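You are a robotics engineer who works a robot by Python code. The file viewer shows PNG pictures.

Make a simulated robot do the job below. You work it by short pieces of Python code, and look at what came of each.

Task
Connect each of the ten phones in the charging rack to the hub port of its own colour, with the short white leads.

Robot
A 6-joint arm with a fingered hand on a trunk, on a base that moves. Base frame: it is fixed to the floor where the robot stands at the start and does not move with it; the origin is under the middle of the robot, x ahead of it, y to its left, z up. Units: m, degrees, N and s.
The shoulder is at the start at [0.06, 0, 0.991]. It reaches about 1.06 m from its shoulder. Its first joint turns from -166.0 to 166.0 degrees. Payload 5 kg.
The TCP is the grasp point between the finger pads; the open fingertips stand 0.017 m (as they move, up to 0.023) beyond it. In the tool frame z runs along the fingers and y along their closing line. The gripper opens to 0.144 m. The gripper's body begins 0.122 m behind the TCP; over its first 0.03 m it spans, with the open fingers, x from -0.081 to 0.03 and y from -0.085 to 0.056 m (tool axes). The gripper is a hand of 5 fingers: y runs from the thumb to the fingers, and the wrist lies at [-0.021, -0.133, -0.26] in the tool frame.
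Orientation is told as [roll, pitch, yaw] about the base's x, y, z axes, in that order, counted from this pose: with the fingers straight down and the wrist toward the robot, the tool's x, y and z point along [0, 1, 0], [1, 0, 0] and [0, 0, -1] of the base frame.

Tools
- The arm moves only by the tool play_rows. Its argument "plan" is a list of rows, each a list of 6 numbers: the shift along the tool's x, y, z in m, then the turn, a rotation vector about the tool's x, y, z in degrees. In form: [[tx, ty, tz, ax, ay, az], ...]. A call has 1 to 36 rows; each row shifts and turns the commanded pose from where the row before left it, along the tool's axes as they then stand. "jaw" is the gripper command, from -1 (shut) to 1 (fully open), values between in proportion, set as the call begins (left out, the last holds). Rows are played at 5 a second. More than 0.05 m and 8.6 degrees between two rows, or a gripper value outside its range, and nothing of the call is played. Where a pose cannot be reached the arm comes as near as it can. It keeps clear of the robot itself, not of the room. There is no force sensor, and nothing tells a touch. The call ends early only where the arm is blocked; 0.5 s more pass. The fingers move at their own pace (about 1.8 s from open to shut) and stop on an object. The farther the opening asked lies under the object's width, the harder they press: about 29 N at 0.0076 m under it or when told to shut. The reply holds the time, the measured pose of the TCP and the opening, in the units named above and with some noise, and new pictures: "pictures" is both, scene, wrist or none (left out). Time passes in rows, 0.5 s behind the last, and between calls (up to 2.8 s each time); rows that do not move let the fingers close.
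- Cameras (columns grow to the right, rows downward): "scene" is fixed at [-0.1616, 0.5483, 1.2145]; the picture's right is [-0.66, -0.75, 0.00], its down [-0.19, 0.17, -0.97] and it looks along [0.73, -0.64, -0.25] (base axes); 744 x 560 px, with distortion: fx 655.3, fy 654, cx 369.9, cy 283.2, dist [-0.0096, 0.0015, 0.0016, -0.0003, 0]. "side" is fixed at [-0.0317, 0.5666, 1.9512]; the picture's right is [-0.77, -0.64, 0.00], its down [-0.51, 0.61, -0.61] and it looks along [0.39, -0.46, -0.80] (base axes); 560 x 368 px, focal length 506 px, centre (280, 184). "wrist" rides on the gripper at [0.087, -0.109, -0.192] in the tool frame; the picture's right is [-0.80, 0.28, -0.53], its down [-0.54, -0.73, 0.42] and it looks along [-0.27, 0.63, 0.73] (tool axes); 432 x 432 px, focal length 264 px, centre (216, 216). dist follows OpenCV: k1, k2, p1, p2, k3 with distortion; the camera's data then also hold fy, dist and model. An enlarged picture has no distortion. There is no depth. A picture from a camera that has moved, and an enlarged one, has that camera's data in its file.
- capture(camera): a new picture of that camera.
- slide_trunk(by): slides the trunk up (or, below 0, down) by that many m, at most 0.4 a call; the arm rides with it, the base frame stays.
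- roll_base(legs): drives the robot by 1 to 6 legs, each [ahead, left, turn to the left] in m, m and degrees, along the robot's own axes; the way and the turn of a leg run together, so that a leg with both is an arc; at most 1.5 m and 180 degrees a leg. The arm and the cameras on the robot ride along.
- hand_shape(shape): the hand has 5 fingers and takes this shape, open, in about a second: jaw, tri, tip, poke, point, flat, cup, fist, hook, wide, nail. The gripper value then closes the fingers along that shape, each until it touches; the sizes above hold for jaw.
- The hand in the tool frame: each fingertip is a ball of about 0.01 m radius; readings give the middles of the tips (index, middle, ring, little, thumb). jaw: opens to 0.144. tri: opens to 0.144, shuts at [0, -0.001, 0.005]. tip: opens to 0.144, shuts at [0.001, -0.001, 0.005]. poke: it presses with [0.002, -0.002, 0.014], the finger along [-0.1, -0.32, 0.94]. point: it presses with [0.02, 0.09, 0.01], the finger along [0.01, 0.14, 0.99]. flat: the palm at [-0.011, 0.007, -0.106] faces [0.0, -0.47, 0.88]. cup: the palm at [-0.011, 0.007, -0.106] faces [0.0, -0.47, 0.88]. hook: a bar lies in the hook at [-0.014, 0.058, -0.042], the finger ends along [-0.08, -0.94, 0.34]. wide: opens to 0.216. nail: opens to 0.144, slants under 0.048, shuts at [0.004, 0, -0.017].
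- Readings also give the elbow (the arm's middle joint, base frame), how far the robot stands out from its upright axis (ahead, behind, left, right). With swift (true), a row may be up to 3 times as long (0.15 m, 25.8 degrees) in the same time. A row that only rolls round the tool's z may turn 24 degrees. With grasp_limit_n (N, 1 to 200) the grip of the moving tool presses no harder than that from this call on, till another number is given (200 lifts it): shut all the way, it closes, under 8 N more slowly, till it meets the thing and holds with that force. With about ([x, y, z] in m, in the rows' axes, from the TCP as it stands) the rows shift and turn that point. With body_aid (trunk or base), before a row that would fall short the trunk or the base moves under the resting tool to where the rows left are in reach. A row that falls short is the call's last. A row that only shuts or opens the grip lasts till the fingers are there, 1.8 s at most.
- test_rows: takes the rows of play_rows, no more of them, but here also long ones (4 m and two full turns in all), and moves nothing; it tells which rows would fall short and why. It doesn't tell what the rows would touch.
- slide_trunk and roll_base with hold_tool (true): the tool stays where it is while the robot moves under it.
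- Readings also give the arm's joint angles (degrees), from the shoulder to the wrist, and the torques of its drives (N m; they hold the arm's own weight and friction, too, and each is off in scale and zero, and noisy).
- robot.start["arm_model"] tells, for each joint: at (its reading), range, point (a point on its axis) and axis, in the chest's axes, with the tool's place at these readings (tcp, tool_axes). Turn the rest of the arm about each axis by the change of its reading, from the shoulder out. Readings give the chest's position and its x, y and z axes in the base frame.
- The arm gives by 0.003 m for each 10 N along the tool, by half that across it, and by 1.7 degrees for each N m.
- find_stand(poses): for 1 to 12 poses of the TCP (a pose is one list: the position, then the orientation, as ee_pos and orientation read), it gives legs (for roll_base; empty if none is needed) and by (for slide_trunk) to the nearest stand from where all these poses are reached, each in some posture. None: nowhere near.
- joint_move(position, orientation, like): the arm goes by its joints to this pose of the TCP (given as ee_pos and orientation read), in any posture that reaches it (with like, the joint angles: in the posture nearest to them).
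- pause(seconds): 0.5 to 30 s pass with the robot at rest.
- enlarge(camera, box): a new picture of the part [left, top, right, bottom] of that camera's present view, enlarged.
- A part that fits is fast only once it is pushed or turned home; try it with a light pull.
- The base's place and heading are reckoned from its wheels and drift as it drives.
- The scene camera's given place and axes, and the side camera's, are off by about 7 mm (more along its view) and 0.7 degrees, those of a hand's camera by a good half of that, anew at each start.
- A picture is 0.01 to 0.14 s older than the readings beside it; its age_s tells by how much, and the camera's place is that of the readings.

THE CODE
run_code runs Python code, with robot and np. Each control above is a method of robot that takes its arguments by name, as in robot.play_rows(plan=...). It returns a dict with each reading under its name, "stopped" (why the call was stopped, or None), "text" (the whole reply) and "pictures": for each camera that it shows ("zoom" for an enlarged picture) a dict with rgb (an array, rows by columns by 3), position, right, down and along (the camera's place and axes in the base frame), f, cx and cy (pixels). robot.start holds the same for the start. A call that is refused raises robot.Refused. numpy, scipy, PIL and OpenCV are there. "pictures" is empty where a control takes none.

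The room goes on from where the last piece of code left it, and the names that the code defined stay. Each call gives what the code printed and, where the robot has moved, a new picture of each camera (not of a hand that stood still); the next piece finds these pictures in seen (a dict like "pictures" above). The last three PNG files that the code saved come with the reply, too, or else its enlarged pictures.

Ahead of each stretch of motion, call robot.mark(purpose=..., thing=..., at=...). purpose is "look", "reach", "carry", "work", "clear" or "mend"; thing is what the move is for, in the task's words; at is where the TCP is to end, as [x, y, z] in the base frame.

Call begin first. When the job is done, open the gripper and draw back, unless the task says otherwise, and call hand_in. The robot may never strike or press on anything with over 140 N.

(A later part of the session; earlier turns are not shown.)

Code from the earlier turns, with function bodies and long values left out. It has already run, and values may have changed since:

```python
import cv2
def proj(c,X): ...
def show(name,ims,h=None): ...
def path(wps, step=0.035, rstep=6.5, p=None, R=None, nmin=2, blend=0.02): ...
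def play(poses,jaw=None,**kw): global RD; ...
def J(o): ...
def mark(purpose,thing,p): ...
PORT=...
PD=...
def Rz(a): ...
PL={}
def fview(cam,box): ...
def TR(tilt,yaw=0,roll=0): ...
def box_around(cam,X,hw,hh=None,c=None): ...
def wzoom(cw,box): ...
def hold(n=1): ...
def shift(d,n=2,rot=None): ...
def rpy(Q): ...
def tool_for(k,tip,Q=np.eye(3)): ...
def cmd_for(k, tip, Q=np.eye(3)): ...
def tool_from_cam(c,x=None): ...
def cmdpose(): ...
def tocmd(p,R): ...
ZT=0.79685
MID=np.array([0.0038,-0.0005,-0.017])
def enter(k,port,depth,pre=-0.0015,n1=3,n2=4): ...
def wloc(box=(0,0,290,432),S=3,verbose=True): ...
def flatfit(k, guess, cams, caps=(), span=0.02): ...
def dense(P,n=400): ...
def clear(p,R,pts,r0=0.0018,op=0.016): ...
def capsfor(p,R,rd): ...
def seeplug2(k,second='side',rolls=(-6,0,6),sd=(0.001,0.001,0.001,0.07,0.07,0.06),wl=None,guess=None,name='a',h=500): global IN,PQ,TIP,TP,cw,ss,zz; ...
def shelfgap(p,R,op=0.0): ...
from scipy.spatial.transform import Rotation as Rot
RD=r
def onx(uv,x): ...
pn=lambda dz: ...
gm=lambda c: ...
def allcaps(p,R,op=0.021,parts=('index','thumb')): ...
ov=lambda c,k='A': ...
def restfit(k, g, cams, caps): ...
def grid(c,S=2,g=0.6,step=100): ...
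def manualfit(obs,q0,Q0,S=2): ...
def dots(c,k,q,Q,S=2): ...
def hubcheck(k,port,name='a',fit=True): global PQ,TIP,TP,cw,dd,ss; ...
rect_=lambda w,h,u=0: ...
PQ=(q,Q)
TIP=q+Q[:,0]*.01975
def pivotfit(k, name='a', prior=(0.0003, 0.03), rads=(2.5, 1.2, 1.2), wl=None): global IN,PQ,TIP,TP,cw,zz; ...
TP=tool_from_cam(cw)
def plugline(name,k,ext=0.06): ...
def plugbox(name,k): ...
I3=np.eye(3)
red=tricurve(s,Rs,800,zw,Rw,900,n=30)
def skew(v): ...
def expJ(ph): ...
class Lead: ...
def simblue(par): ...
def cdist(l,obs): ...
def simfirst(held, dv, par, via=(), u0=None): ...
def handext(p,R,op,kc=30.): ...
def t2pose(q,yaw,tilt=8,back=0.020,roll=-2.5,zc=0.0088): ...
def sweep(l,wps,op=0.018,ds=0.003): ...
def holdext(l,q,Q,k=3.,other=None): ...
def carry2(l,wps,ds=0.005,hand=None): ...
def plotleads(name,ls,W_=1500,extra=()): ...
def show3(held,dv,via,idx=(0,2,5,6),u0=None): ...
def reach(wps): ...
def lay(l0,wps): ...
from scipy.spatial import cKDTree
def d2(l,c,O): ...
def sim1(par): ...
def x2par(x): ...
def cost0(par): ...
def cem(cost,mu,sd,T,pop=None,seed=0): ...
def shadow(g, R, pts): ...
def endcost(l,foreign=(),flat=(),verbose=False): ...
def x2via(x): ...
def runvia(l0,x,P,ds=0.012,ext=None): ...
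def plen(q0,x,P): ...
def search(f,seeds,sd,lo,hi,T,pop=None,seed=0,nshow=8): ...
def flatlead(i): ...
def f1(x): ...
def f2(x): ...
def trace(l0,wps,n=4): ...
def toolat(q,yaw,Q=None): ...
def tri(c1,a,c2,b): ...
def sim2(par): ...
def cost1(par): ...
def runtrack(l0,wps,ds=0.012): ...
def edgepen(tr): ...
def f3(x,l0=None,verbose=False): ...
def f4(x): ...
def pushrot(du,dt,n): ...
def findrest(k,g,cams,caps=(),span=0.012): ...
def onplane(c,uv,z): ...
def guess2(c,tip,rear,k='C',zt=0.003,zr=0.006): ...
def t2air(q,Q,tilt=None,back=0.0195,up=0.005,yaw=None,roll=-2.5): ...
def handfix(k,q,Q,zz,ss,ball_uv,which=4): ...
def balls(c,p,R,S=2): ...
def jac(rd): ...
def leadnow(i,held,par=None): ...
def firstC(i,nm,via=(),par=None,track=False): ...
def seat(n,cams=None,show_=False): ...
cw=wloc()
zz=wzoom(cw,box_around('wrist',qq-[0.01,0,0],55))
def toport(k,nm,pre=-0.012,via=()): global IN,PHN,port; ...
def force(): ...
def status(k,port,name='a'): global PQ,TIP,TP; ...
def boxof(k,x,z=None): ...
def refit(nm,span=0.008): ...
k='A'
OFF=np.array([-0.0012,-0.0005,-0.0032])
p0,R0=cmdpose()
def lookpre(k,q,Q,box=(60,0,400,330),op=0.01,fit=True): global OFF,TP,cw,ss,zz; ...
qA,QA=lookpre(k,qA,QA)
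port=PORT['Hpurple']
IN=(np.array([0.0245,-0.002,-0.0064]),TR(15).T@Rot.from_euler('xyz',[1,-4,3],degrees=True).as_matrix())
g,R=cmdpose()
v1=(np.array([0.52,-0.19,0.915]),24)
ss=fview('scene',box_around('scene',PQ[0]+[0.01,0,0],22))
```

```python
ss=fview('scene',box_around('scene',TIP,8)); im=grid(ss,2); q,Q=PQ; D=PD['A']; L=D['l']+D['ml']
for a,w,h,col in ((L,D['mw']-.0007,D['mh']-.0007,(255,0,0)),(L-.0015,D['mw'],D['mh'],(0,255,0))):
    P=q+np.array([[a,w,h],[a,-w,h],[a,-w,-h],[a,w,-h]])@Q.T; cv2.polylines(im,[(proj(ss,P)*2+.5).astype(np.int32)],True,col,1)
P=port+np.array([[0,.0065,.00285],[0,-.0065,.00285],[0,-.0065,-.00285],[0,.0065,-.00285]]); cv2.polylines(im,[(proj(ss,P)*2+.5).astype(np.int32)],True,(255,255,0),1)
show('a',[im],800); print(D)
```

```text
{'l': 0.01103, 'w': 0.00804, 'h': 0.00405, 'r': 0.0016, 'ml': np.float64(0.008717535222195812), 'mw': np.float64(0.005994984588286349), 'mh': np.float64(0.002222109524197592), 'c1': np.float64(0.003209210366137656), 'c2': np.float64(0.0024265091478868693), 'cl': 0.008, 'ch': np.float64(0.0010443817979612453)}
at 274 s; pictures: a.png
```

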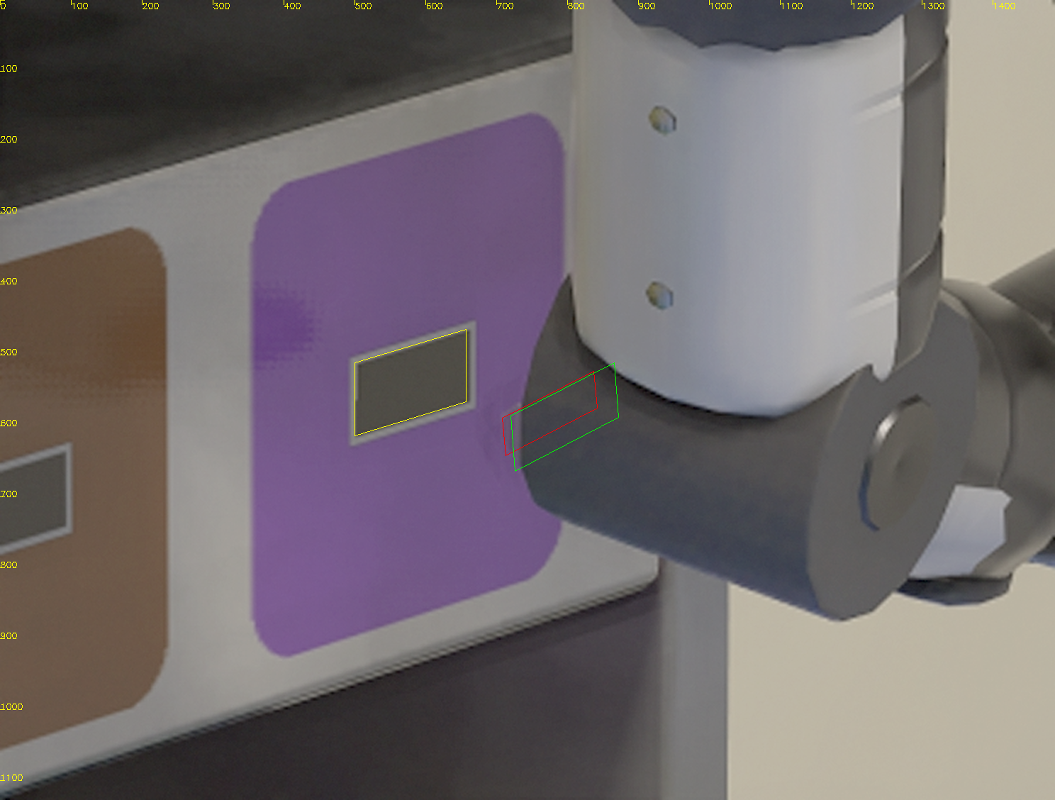

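```python
print(shelfgap(*tool_for('A',port+[0.0107,0,0])))
mark('work','purple lead, hub plug',cmd_for(k,port+[0.0087,0,0])[0])
r=play(path([cmd_for(k,port+[-0.005,0,0])],step=0.01,rstep=4))
IN=pivotfit(k,rads=(5,2,1.2),prior=(0.0003,0.1)); print(np.round((TIP-port)*1e3,2))
```

```text
{'index': 4.6, 'thumb': 14.5, 'middle': 29.0, 'ring': 55.2, 'little': 77.9, 'palm': 23.9}
t 275.3 stop None cmd [ 567.9 -240.   919.7] open 0.0 tips [  5.6   8.  -16.1   2.9  -9.5 -18.5] tq [1.76, -30.35, 0.01, -18.54, -1.85, -1.32, 0.07] chz 0.8715
loc inliers 34 d [-2.1 -0.2 -0.4]
slide -0.12 side -0.06 pivot -1.2 roll 1.4 n 50 med 0.24 n dir [ 0.01 -0.94  0.34] tip [ 610.61 -241.31  925.04] [1.2 0.3 1.5] tool-cmd [-1.36 -0.96 -3.15]
[-5.29  2.22  0.04]
at 275 s; pictures: scene, wrist, side, a.png
```

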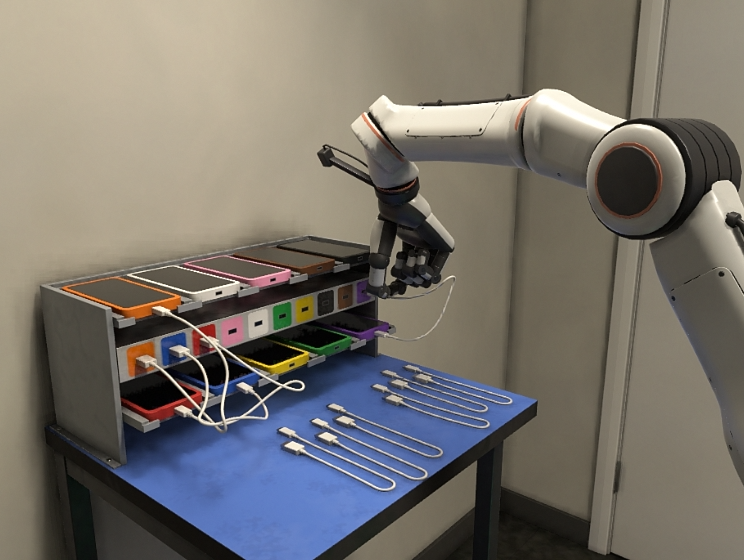

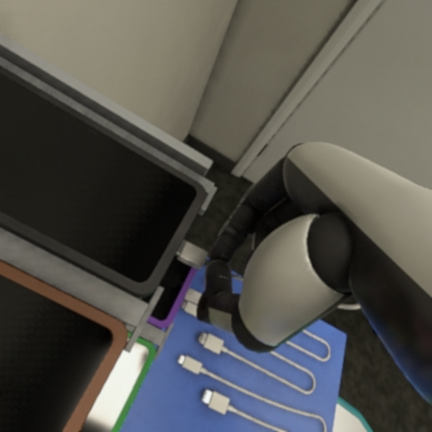

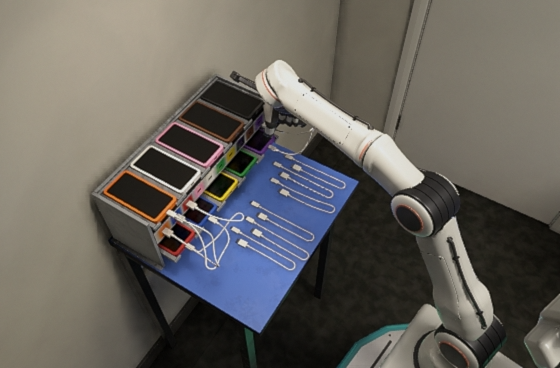

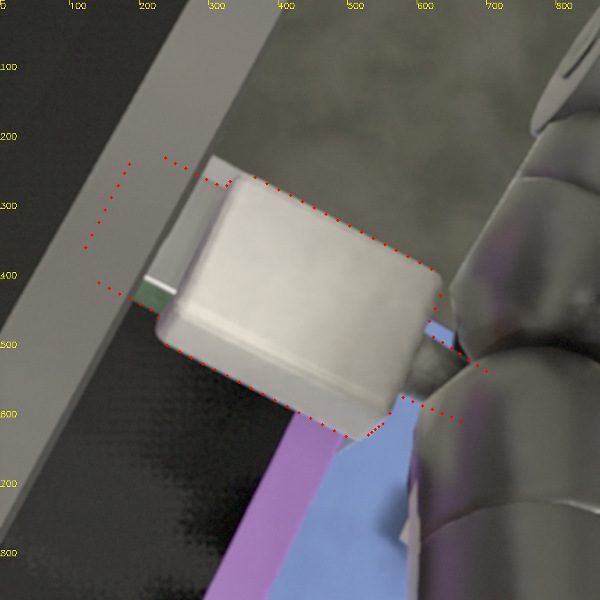

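```python
def tipview(k,cam,hw):
    c=fview(cam,box_around(cam,TIP-[0.004,0,0],hw)); im=grid(c,2); q,Q=PQ; D=PD[k]; L=D['l']+D['ml']
    for a,w,h,col in ((L,D['mw']-.0007,D['mh']-.0007,(255,0,0)),(L-.0015,D['mw'],D['mh'],(0,255,0)),(D['l'],D['w'],D['h'],(0,255,255))):
        P=q+np.array([[a,w,h],[a,-w,h],[a,-w,-h],[a,w,-h]])@Q.T; cv2.polylines(im,[(proj(c,P)*2+.5).astype(np.int32)],True,col,1)
    w,h=(.0065,.00285) if k=='A' else (.0046,.0017)
    P=port+np.array([[0,w,h],[0,-w,h],[0,-w,-h],[0,w,-h]]); cv2.polylines(im,[(proj(c,P)*2+.5).astype(np.int32)],True,(255,255,0),1)
    return im,c
a,ss=tipview(k,'scene',8); b,dd=tipview(k,'side',8); show('a',[a],800); show('b',[b],700)
```

```text
at 275 s; pictures: a.png, b.png
```

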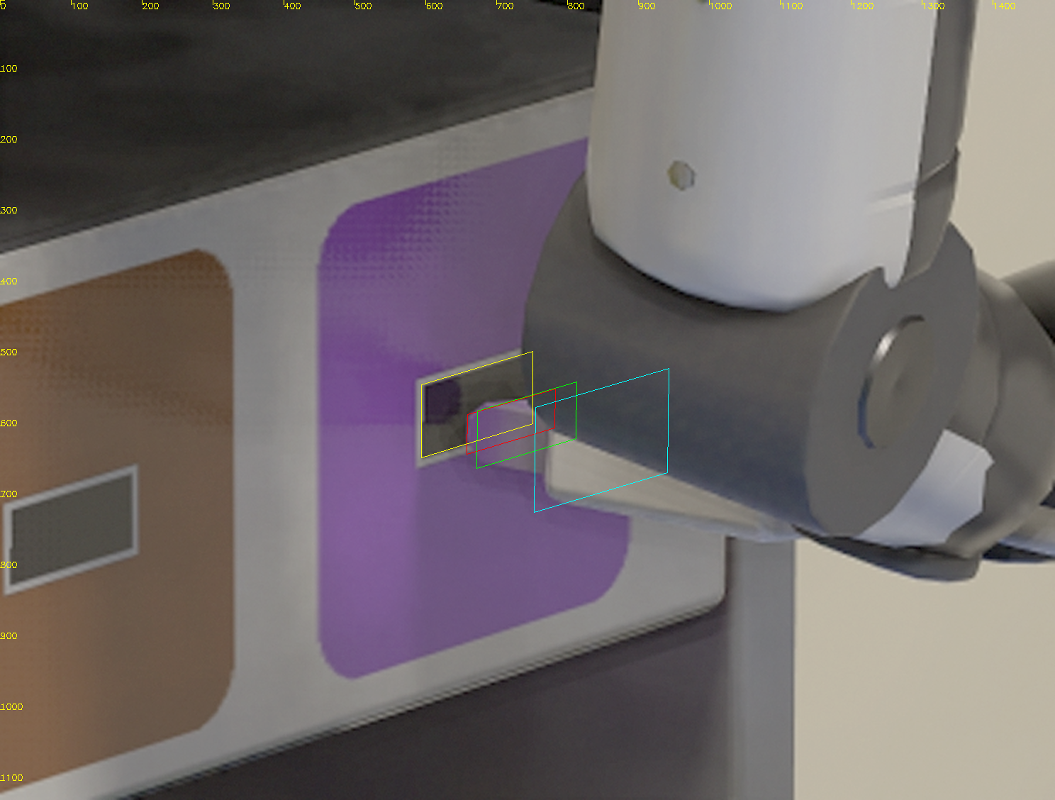

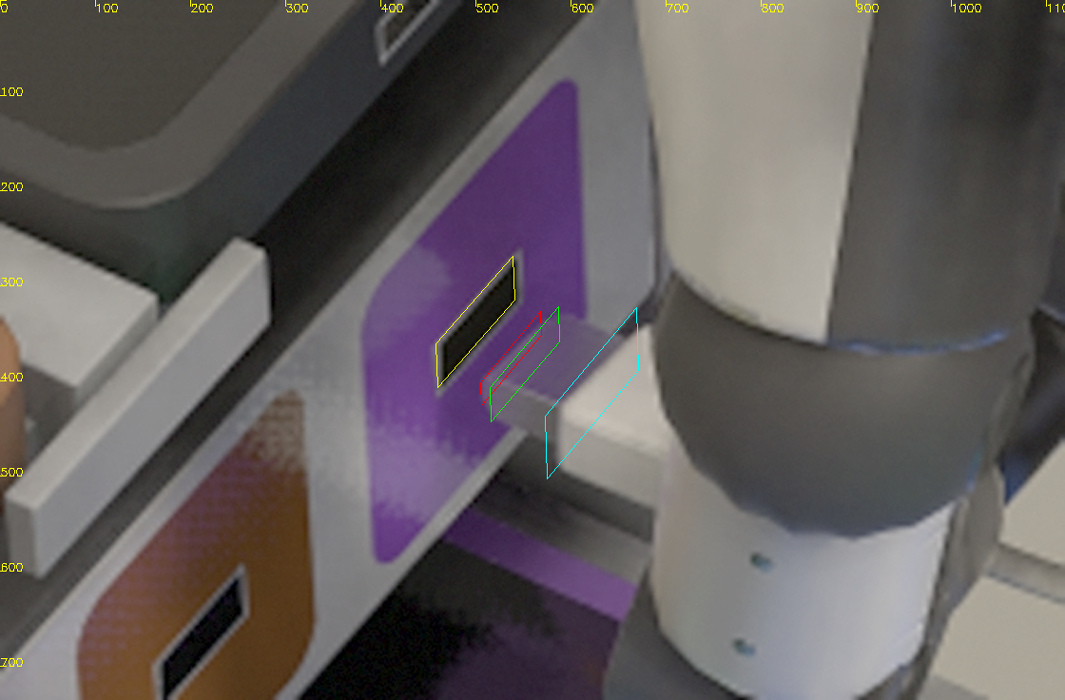

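```python
T0=np.array(RD['joint torques']); tgt=port+[0,0.0004,-0.0006]
r=play(enter(k,tgt,0.004,pre=-0.002,n1=2,n2=3)); print('F',force())
def gapshots():
    return [grid(fview('scene',box_around('scene',port-[0.004,0,0],8)),1)[140:420,220:560],cv2.resize(grid(fview('side',box_around('side',port-[0.004,0,0],8)),1)[90:290,160:400],None,fx=1.4,fy=1.4)]
G=[gapshots()]
if force()<7:
    r=play(shift([0.009,0,0],n=5)); print('F',force()); G.append(gapshots())
show('a',[x for g_ in G for x in g_],420)
```

```text
t 276.9 stop None cmd [ 577.3 -240.8  918.8] open 0.0 tips [  4.9   6.7 -14.8   2.9  -9.5 -18.5] tq [0.42, -31.77, 0.15, -19.29, -1.54, -1.95, 0.12] chz 0.8715
F 3.7
t 278.2 stop None cmd [ 586.4 -240.8  918.7] open 0.0 tips [  5.    6.5 -15.9   0.5  -9.3 -16.9] tq [-1.67, -31.33, 0.55, -20.29, -1.35, -2.52, 0.33] chz 0.8715
F 7.5
at 278 s; pictures: scene, wrist, side
```

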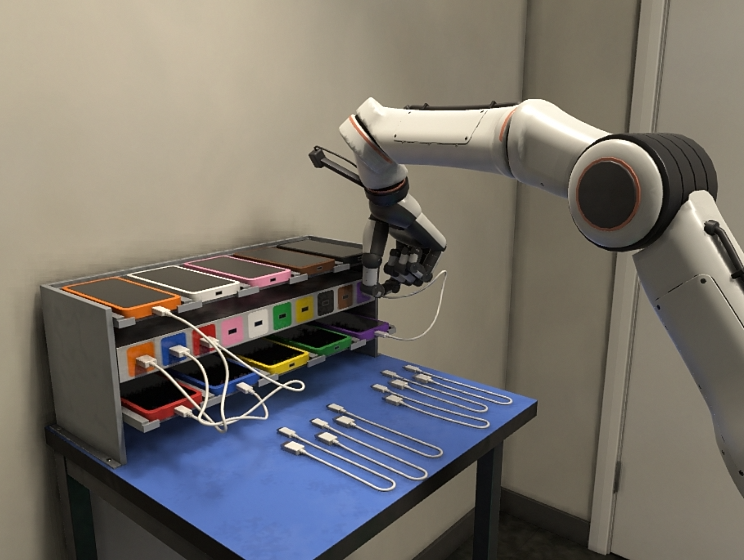

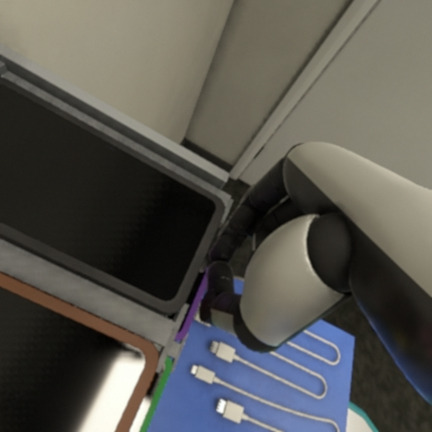

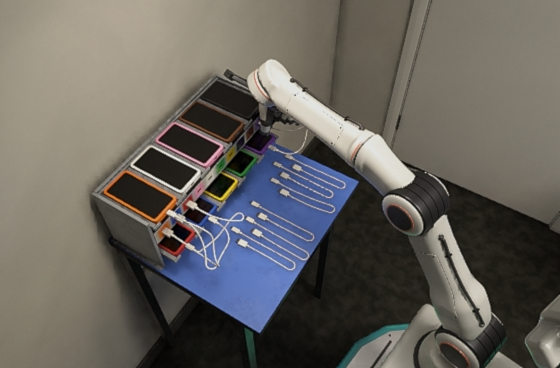

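```python
show('a',G[0],500); show('b',G[1],500)
```

```text
at 278 s; pictures: a.png, b.png
```

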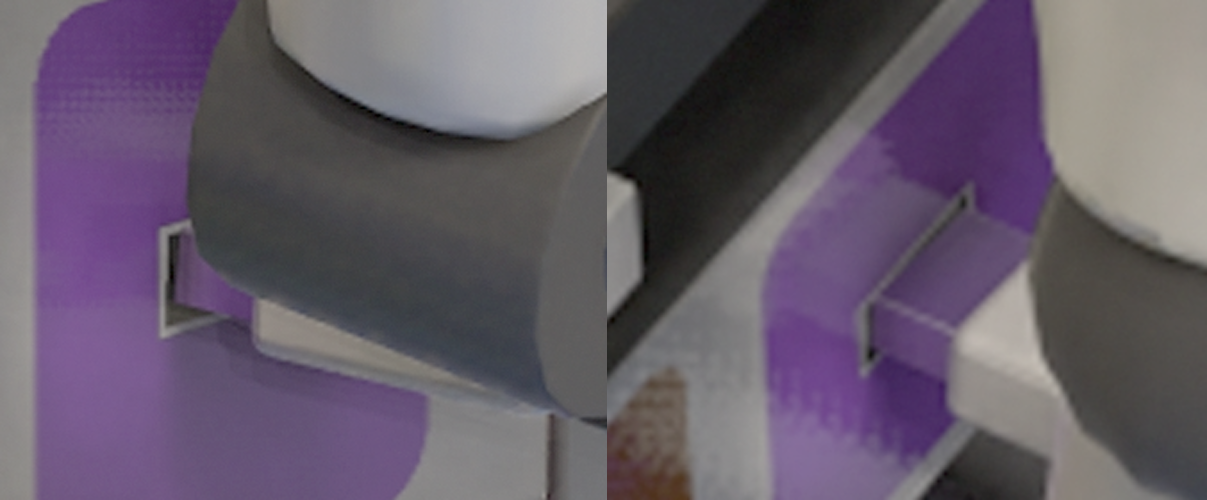

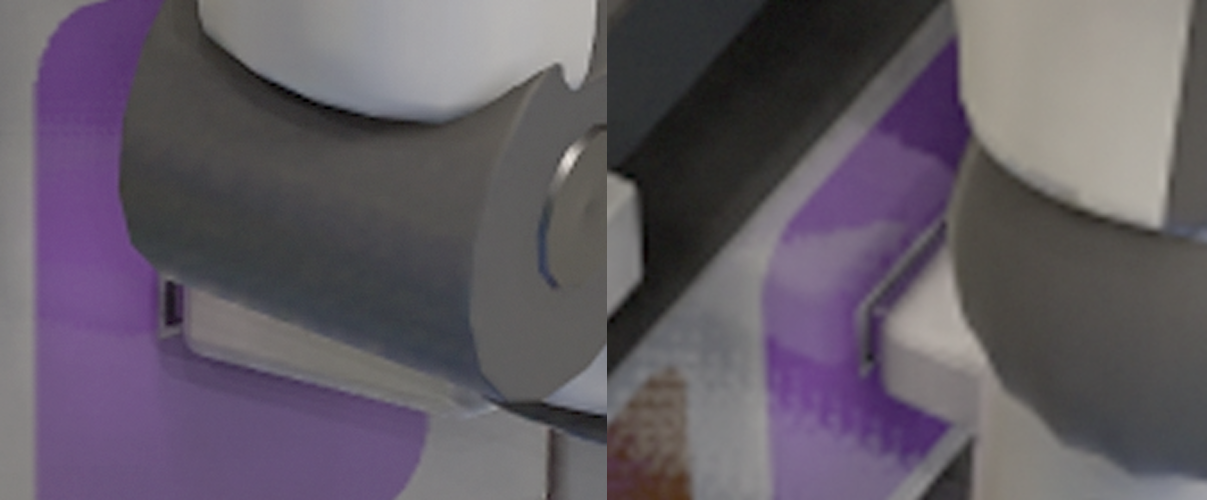

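```python
r=play(shift([0.004,0,0],n=2)); print('F',force()); G.append(gapshots())
r=play(shift([0.0035,0,0],n=2)); print('F',force()); G.append(gapshots())
show('a',G[2],500); show('b',G[3],500)
```

```text
t 278.8 stop None cmd [ 590.4 -240.8  918.7] open 0.0 tips [  5.3   8.5 -14.3   1.1 -10.2 -17.9] tq [-3.69, -31.38, 0.12, -22.59, -0.75, -4.32, 0.74] chz 0.8713
F 18.3
t 279.3 stop None cmd [ 593.9 -240.8  918.7] open 0.0 tips [  5.3   8.5 -14.3   0.2 -10.7 -17.6] tq [-5.24, -31.02, 0.14, -24.22, -0.55, -5.49, 1.1] chz 0.8713
F 25.2
at 279 s; pictures: scene, wrist, side, a.png, b.png
```

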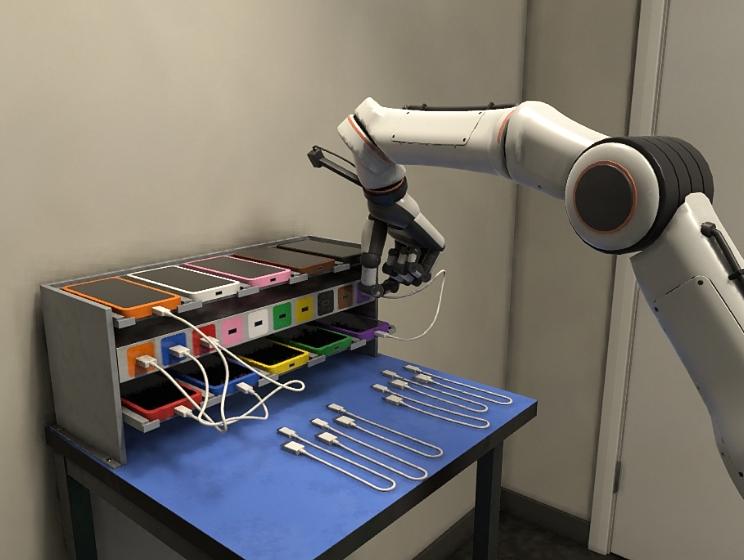

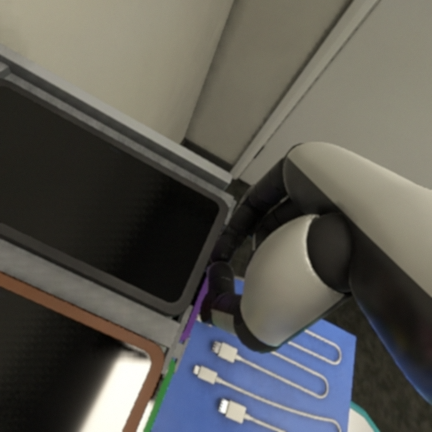

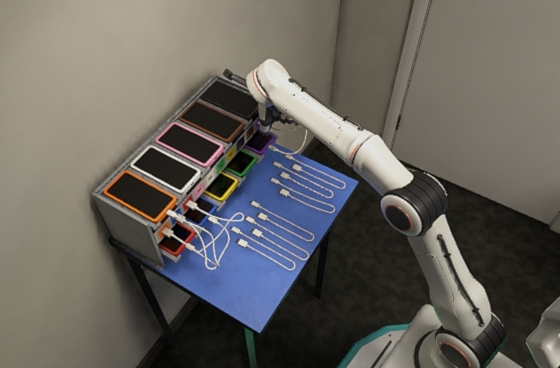

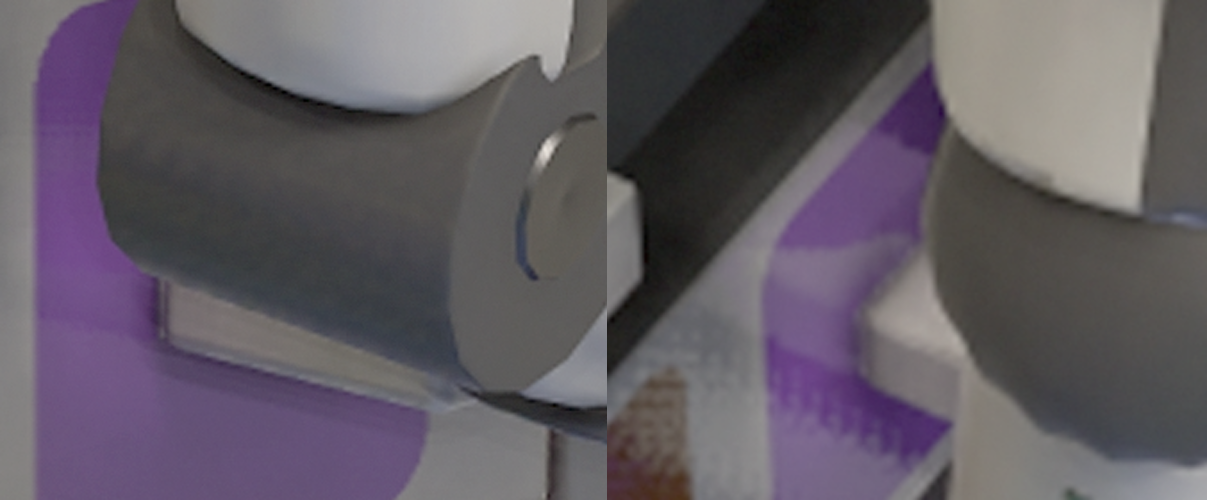

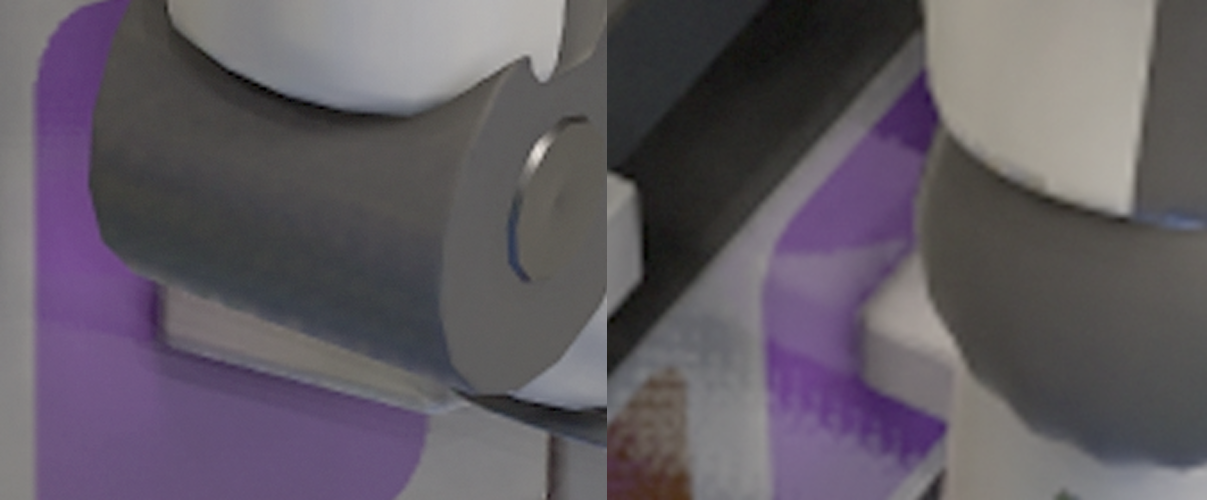

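```python
r=play(shift([-0.0135,0,0],n=3)); print('F',force()); G.append(gapshots()); show('a',G[4],500)
for n in ('A5','C5','A4','C4','A3','C3'): refit(n,0.004)
```

```text
t 280.3 stop None cmd [ 580.3 -240.8  918.7] open 0.0 tips [  5.2   7.  -15.2   3.9 -10.1 -16.8] tq [1.26, -31.19, 0.2, -18.12, -2.15, -0.46, -0.15] chz 0.8702
F -4.6
flat [482.7 -49.4] 0.1 76.2
flat [522.7 -73.4] -0.3 80.6
flat [467.5   1.7] -2.1 78.6
flat [506.8 -23.5] -1.7 75.4
flat [482.7  47.4] 2.2 75.9
flat [521.7  23.5] -0.4 76.6
at 280 s; pictures: scene, wrist, side, a.png
```

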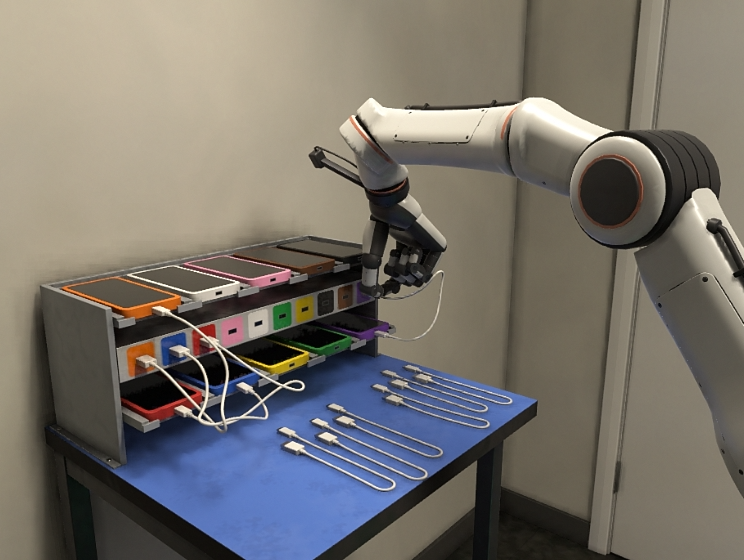

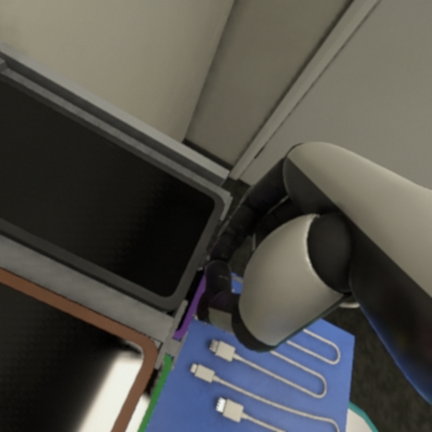

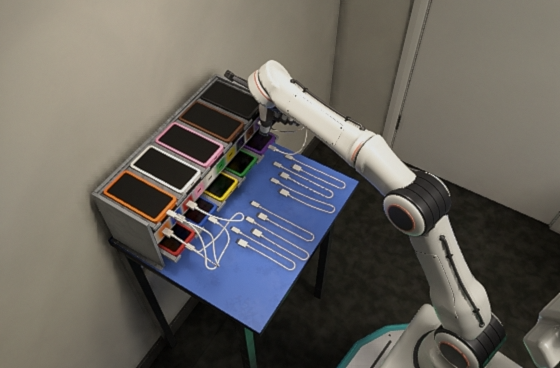

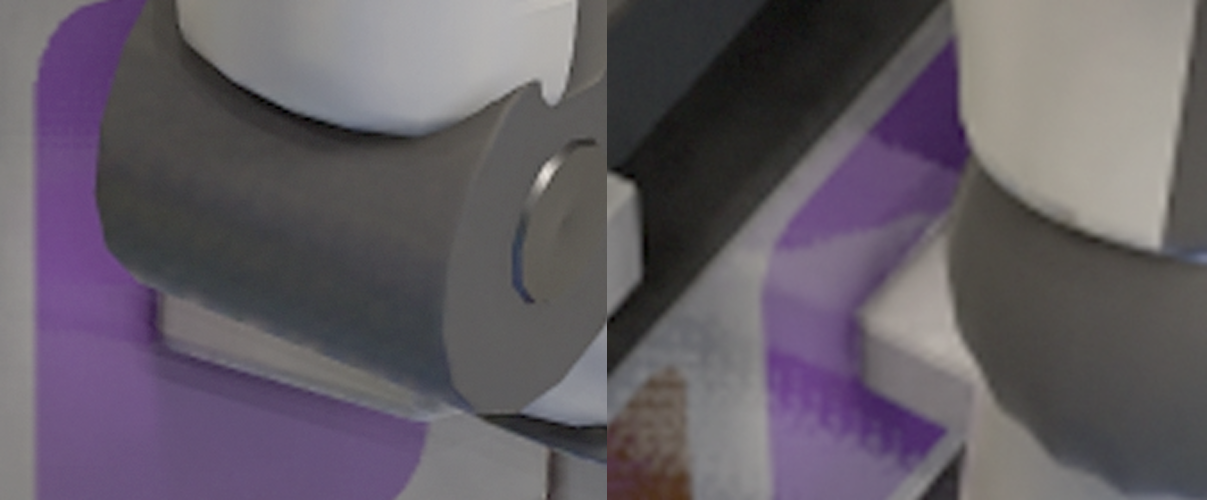

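```python
def flatlead(i):
    return np.r_[boxof('A',PL['A%d'%i])[::3],boxof('C',PL['C%d'%i])[::3],[[x,PL['C%d'%i][1],ZT] for x in np.arange(PL['A%d'%i][0]-.14,PL['C%d'%i][0]-.1,.006)]]
ly=firstC(3,'Pyellow'); PHy=PORT['Hyellow']-[0.011,0,0]
carry2(ly,[(ly.fq+[0,0,0.03],44),([0.50,-0.02,0.92],25),(PHy-[0.04,0,0],0),(PHy,0)],ds=0.008); yloop=dense(ly.xs,60); print(ly.info())
FL=[flatlead(4),flatlead(7)]
def f5(x,verbose=False):
    l,tr=firstC(5,'Pgreen',x2via(x),track=True); T=tr[::2,-12:].reshape(-1,3)
    bump=sum((max(0.004-cKDTree(P[:,:2]).query(T[:,:2])[0].min(),0)/.002)**2 for P in FL)
    c=endcost(l,[yloop],FL,verbose)+bump+plen(np.array([0.5227,-0.0734,0.82]),x,PORT['Pgreen']-[0.04,0,0])*6
    return l if verbose else c
f5(np.array([0.525,-0.10,0.85,20]),True)
P5=search(f5,[[.45,-.11,.85,22],[.44,-.17,.85,22],[.48,-.2,.85,30]],np.array([.03,.03,.015,12]),np.array([.36,-.27,.83,20]),np.array([.53,0,.90,70]),50)
ls=[f5(x,True) for c,x in P5[:3]]; plotleads('a',ls+[ly],extra=[red]+[np.array([[.34,PL[n][1],ZT],[PL[n][0]+.02,PL[n][1],ZT]]) for n in ('A4','C4','A7','C7')])
```

```text
([605, -105, 925], [1.0, -1.5, 1.0], 'apex', [478, -160, 917])
([491, -47, 800], [-0.7, -0.2, 45.5], 'apex', [391, -153, 799]) {'roll': 0.0, 'pitch': 0.0, 'yaw': 0.1, 'edge': 0.0, 'own': 0.3, 'for': 0.4, 'flat': 0.4, 'rack': 0.0}
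90
1.4 [([478, -63, 846], 20)]
1.5 [([480, -51, 847], 20)]
1.5 [([468, -62, 843], 20)]
1.5 [([496, -58, 834], 20)]
1.5 [([493, -62, 840], 20)]
1.5 [([479, -40, 852], 20)]
1.5 [([489, -79, 842], 20)]
1.5 [([466, -71, 844], 20)]
([469, -47, 800], [-0.7, -0.2, 59.2], 'apex', [395, -161, 798]) {'roll': 0.0, 'pitch': 0.0, 'yaw': 0.1, 'edge': 0.0, 'own': 0.0, 'for': 0.3, 'flat': 0.0, 'rack': 0.0}
([471, -46, 800], [-0.7, -0.2, 58.4], 'apex', [394, -159, 798]) {'roll': 0.0, 'pitch': 0.0, 'yaw': 0.1, 'edge': 0.0, 'own': 0.0, 'for': 0.3, 'flat': 0.0, 'rack': 0.0}
([462, -46, 800], [-0.7, -0.2, 63.8], 'apex', [395, -165, 798]) {'roll': 0.0, 'pitch': 0.0, 'yaw': 0.1, 'edge': 0.0, 'own': 0.0, 'for': 0.3, 'flat': 0.0, 'rack': 0.0}
at 280 s; pictures: a.png
```

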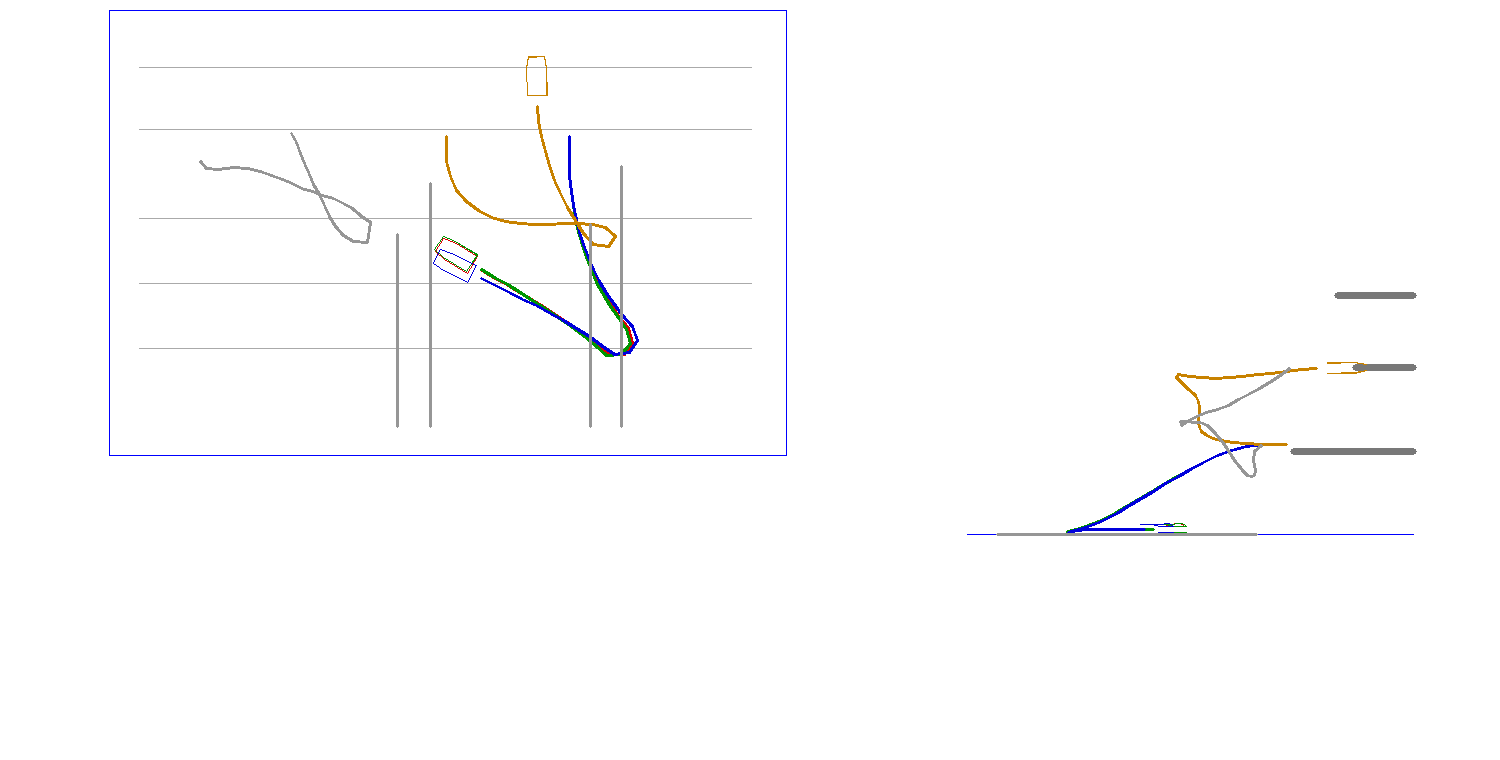

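```python
k='C'; q5=np.r_[PL['C5'][:2],ZT+.0034]; g,R=t2pose(q5,0,8,back=0.0115,zc=0.0135); OFF=np.array([-0.001,-0.001,-0.0028]); p0,R0=cmdpose()
mark('reach','green lead, phone plug',tocmd(g,R)[0])
r=play(hold(2)+path([tocmd(p0+[-0.006,0,0.02],R0),tocmd(np.array([0.535,-0.19,0.945]),TR(9,0,3)),tocmd(np.array([0.505,-0.095,0.885]),R),tocmd(g-OFF+[0,0,0.016],R)],step=0.028,blend=0.012),jaw=J(0.012))
q5,Q5=lookpre(k,q5,I3,box=(0,0,290,432),op=0.012,fit=False)
o=[seat(n) for n in ('Ppurple','Hpurple')]; show('b',[o[0][1],o[1][1]],400)
```

```text
t 284.0 stop None cmd [510.8 -73.7 811.8] open 0.0126 tips [  4.   16.6 -15.5   2.4 -18.4 -17.5] tq [1.27, -25.75, 0.32, -16.48, -2.32, -0.43, -0.03] chz 0.8707
loc inliers 146 d [-1.9 -1.  -0.9]
tool-cmd [ 0.03 -0.58 -3.75]
Ppurple front face - port [0.19 0.07 0.52] [ 3.3 -0.9  2.2] phone [-0.78  0.25 -0.  ] [0, 62]
Hpurple front face - port [ 0.13 -0.03 -0.08] [ 1.2 -1.6  0.7] phone [0. 0. 0.] [63, 64]
at 284 s; pictures: scene, wrist, side, a.png, b.png
```

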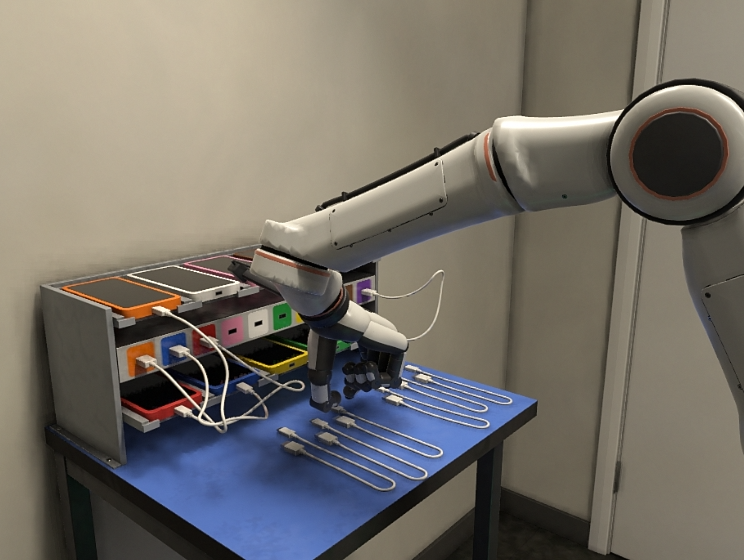

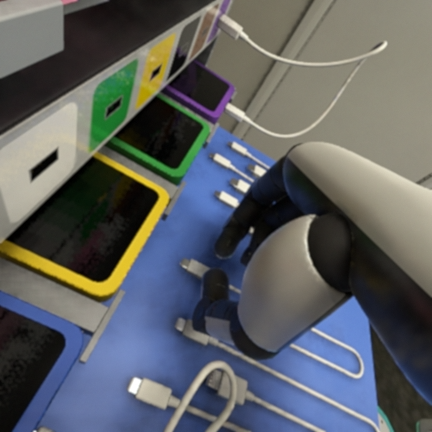

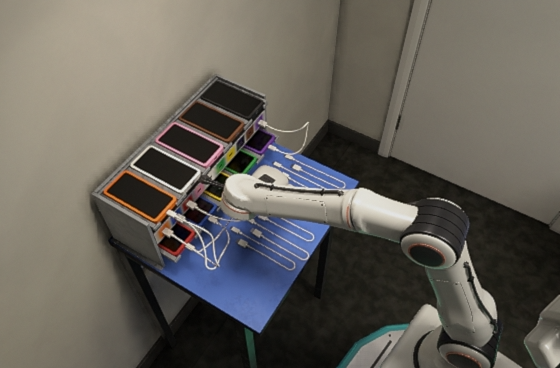

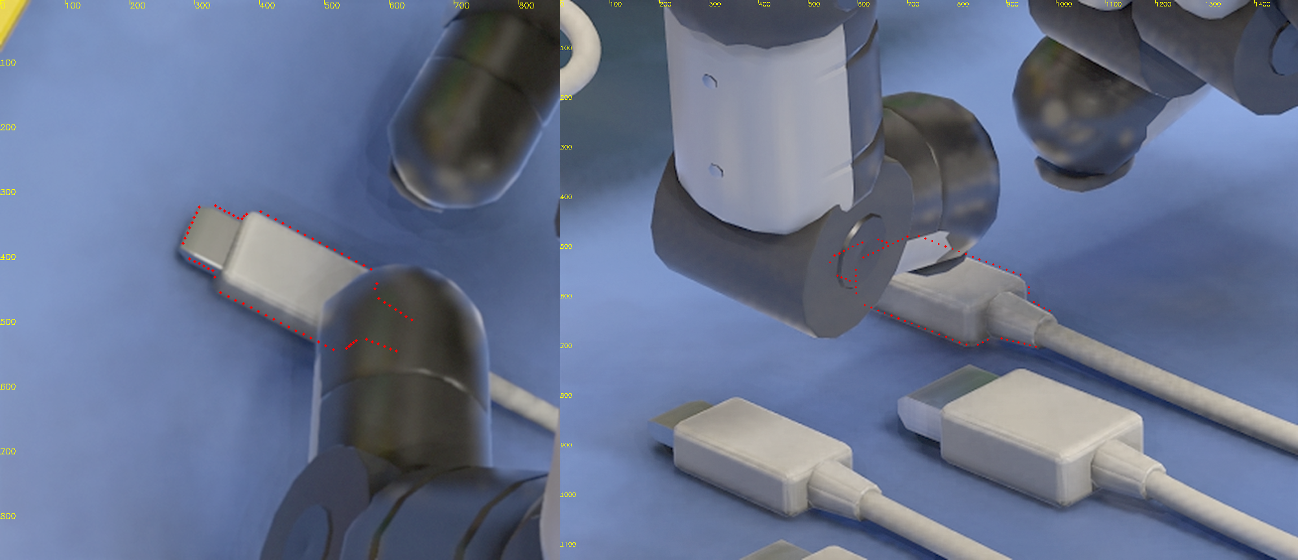

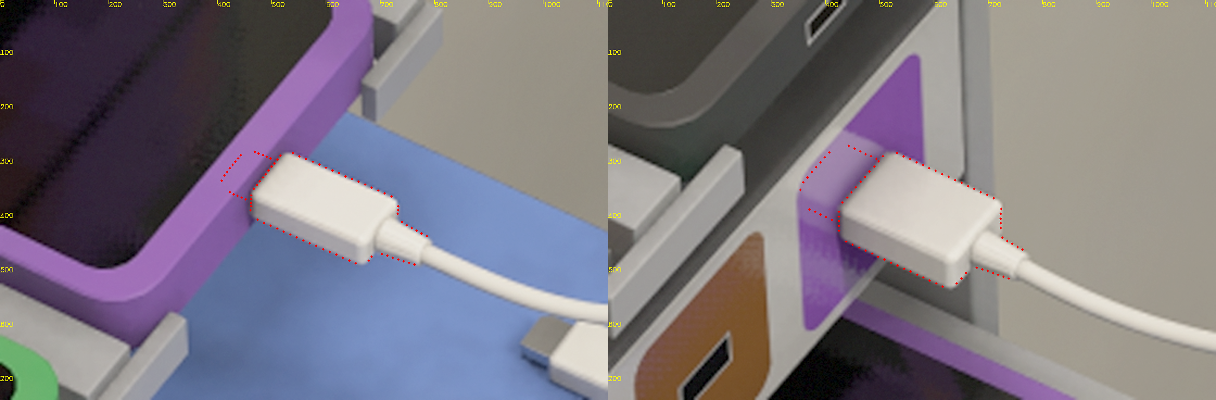

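```python
def slidegrab(q):
    g1,R=t2pose(q,0,8,back=0.0115,zc=0.0135); g2,_=t2pose(q,0,8,back=0.0205,zc=0.0125); g3,_=t2pose(q,0,8,back=0.0215,zc=0.0105)
    play(path([tocmd(g1-OFF,R),tocmd(g2-OFF,R),tocmd(g3-OFF,R)],step=0.005,blend=0.002))
    play(hold(2),jaw=-1,grasp_limit_n=10)
OFF[2]=-0.0032; slidegrab(q5)
port=PORT['Pgreen']; mark('carry','green lead, phone plug',tocmd(port-[0.04,0,0.01],TR(8))[0])
IN=(np.array([0.0238,-0.001,-0.0056]),TR(15).T@Rot.from_euler('xyz',[3,-8,0],degrees=True).as_matrix()); IN_C=IN
g,R=cmdpose(); v1=(np.array([0.468,-0.078,0.85]),24)
r=play(path([tocmd(g+[-0.002,0,0.016],R),tocmd(*toolat(*v1))],step=0.016,rstep=5,blend=0.006))
seeplug2(k,'scene',wl=wloc((0,0,330,330)),sd=(0.001,0.002,0.0015,0.1,0.12,0.12),rolls=(-10,0,10))
```

```text
t 285.4 stop None cmd [499.7 -74.1 793.2] open 0.0127 tips [  4.   16.6 -15.5   3.5 -18.  -18.2] tq [1.46, -24.21, -0.1, -16.29, -2.07, -0.06, -0.07] chz 0.8708
t 286.9 stop None cmd [499.7 -74.1 793.2] open 0.0002 tips [  5.2   6.3 -16.8   3.8 -10.5 -17.7] tq [1.71, -23.71, 0.47, -16.63, -2.21, -0.17, -0.02] chz 0.8707
t 288.8 stop None cmd [447.6 -88.6 841.6] open 0.0002 tips [  5.2   7.4 -16.5   2.1 -10.9 -18. ] tq [0.44, -18.54, -0.63, -18.66, -2.07, -0.69, 0.01] chz 0.8707
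loc inliers 178 d [-0.1  0.   0.6]
   [466.91 -80.36 847.27] [-0.5 -0.5 24.1] 44.3 0.2
   [466.96 -80.36 847.22] [-0.1 -0.8 24.4] 43.9 0.28
   [466.94 -80.43 847.22] [-0.4 -0.9 24.5] 43.9 0.24
  ref [467.07 -80.46 847.23] [ 0.1 -0.4 24.1] du 0.4 n [66, 54] med 0.19 sd [0.05 0.04 0.04 0.28 0.21 0.19]
in hand [23.29  0.23 -5.01] [ 2.7 -7.8 -0.1] tip [482.96 -73.35 847.35] tool-cmd [-0.96 -1.13 -2.41]
balls in plug frame [-19.4  -6.8   9.5] [-22.7  11.5   9.7]
at 289 s; pictures: scene, wrist, side, a.png
```

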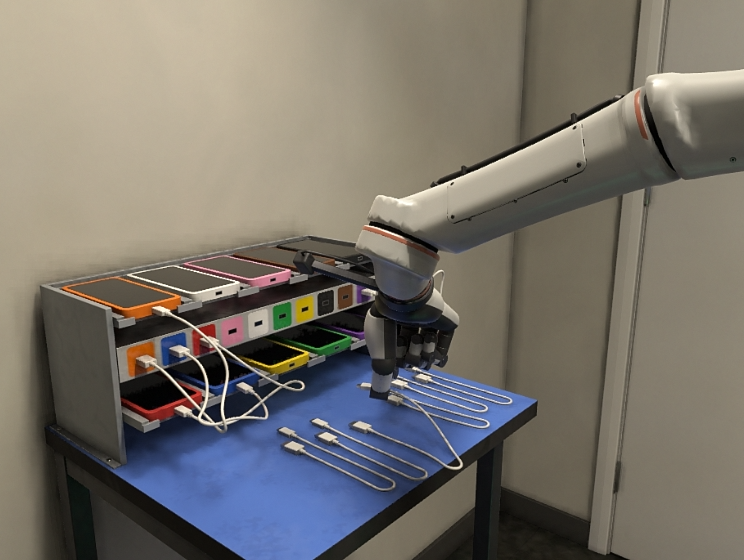

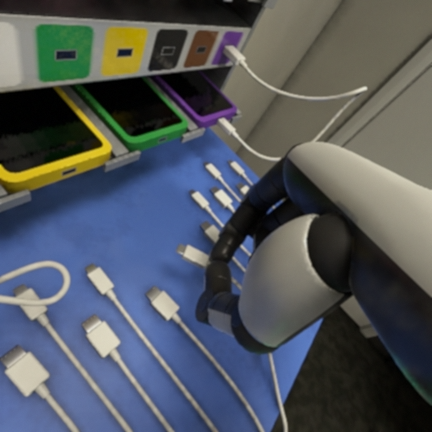

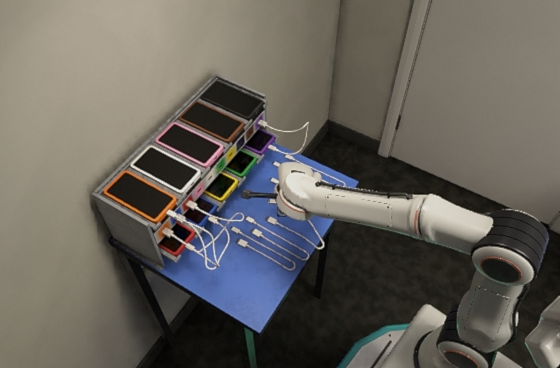

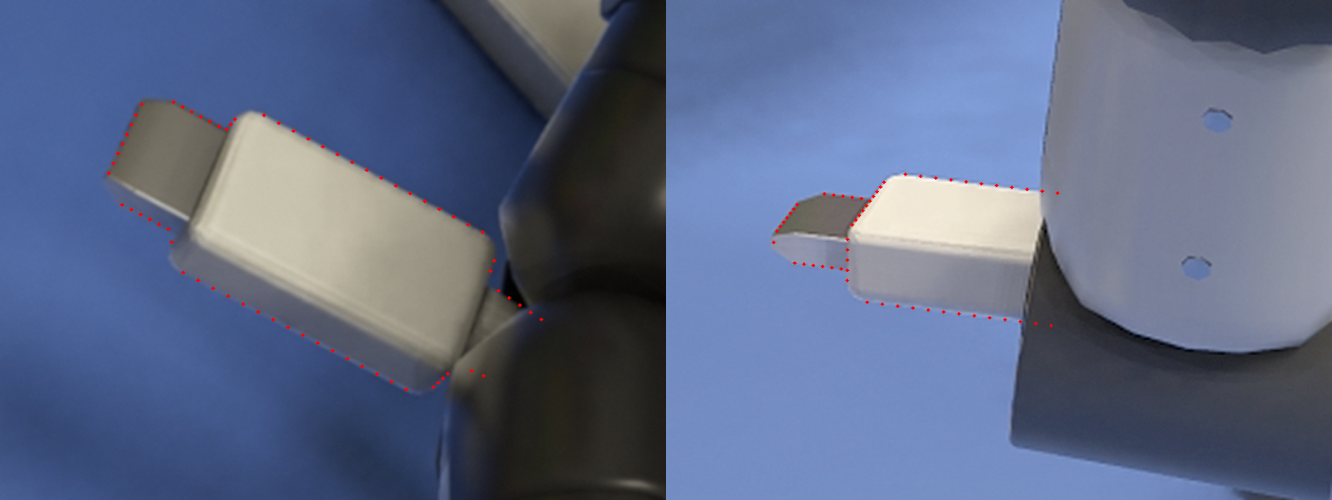

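```python
toport('C','Pgreen')
```

```text
t 290.3 stop None cmd [ 523.  -129.1  860.3] open 0.0002 tips [  5.2   7.4 -16.5   2.1 -10.9 -18. ] tq [0.62, -26.99, 0.75, -17.37, -2.55, -0.76, 0.09] chz 0.8707
loc inliers 109 d [-1.5  0.5  0.4]
slide 0.06 side -0.04 pivot 0.2 roll -2.2 n 59 med 0.17 n dir [ 0.01 -0.85  0.53] tip [ 561.6  -129.97  865.07] [-2.2  0.3 -0.1] tool-cmd [-1.36 -1.04 -2.89]
phone (wrist) [-0.21 -0.03  0.04]
tip-port [-11.61   0.21  -0.76] in hand [23.35  0.25 -5.01] [ 0.5 -7.9 -0.3] [-8.2, 20.4, 0.0, 86.2, -66.9, 85.4, 80.6]
at 290 s; pictures: scene, wrist, side, a.png
```

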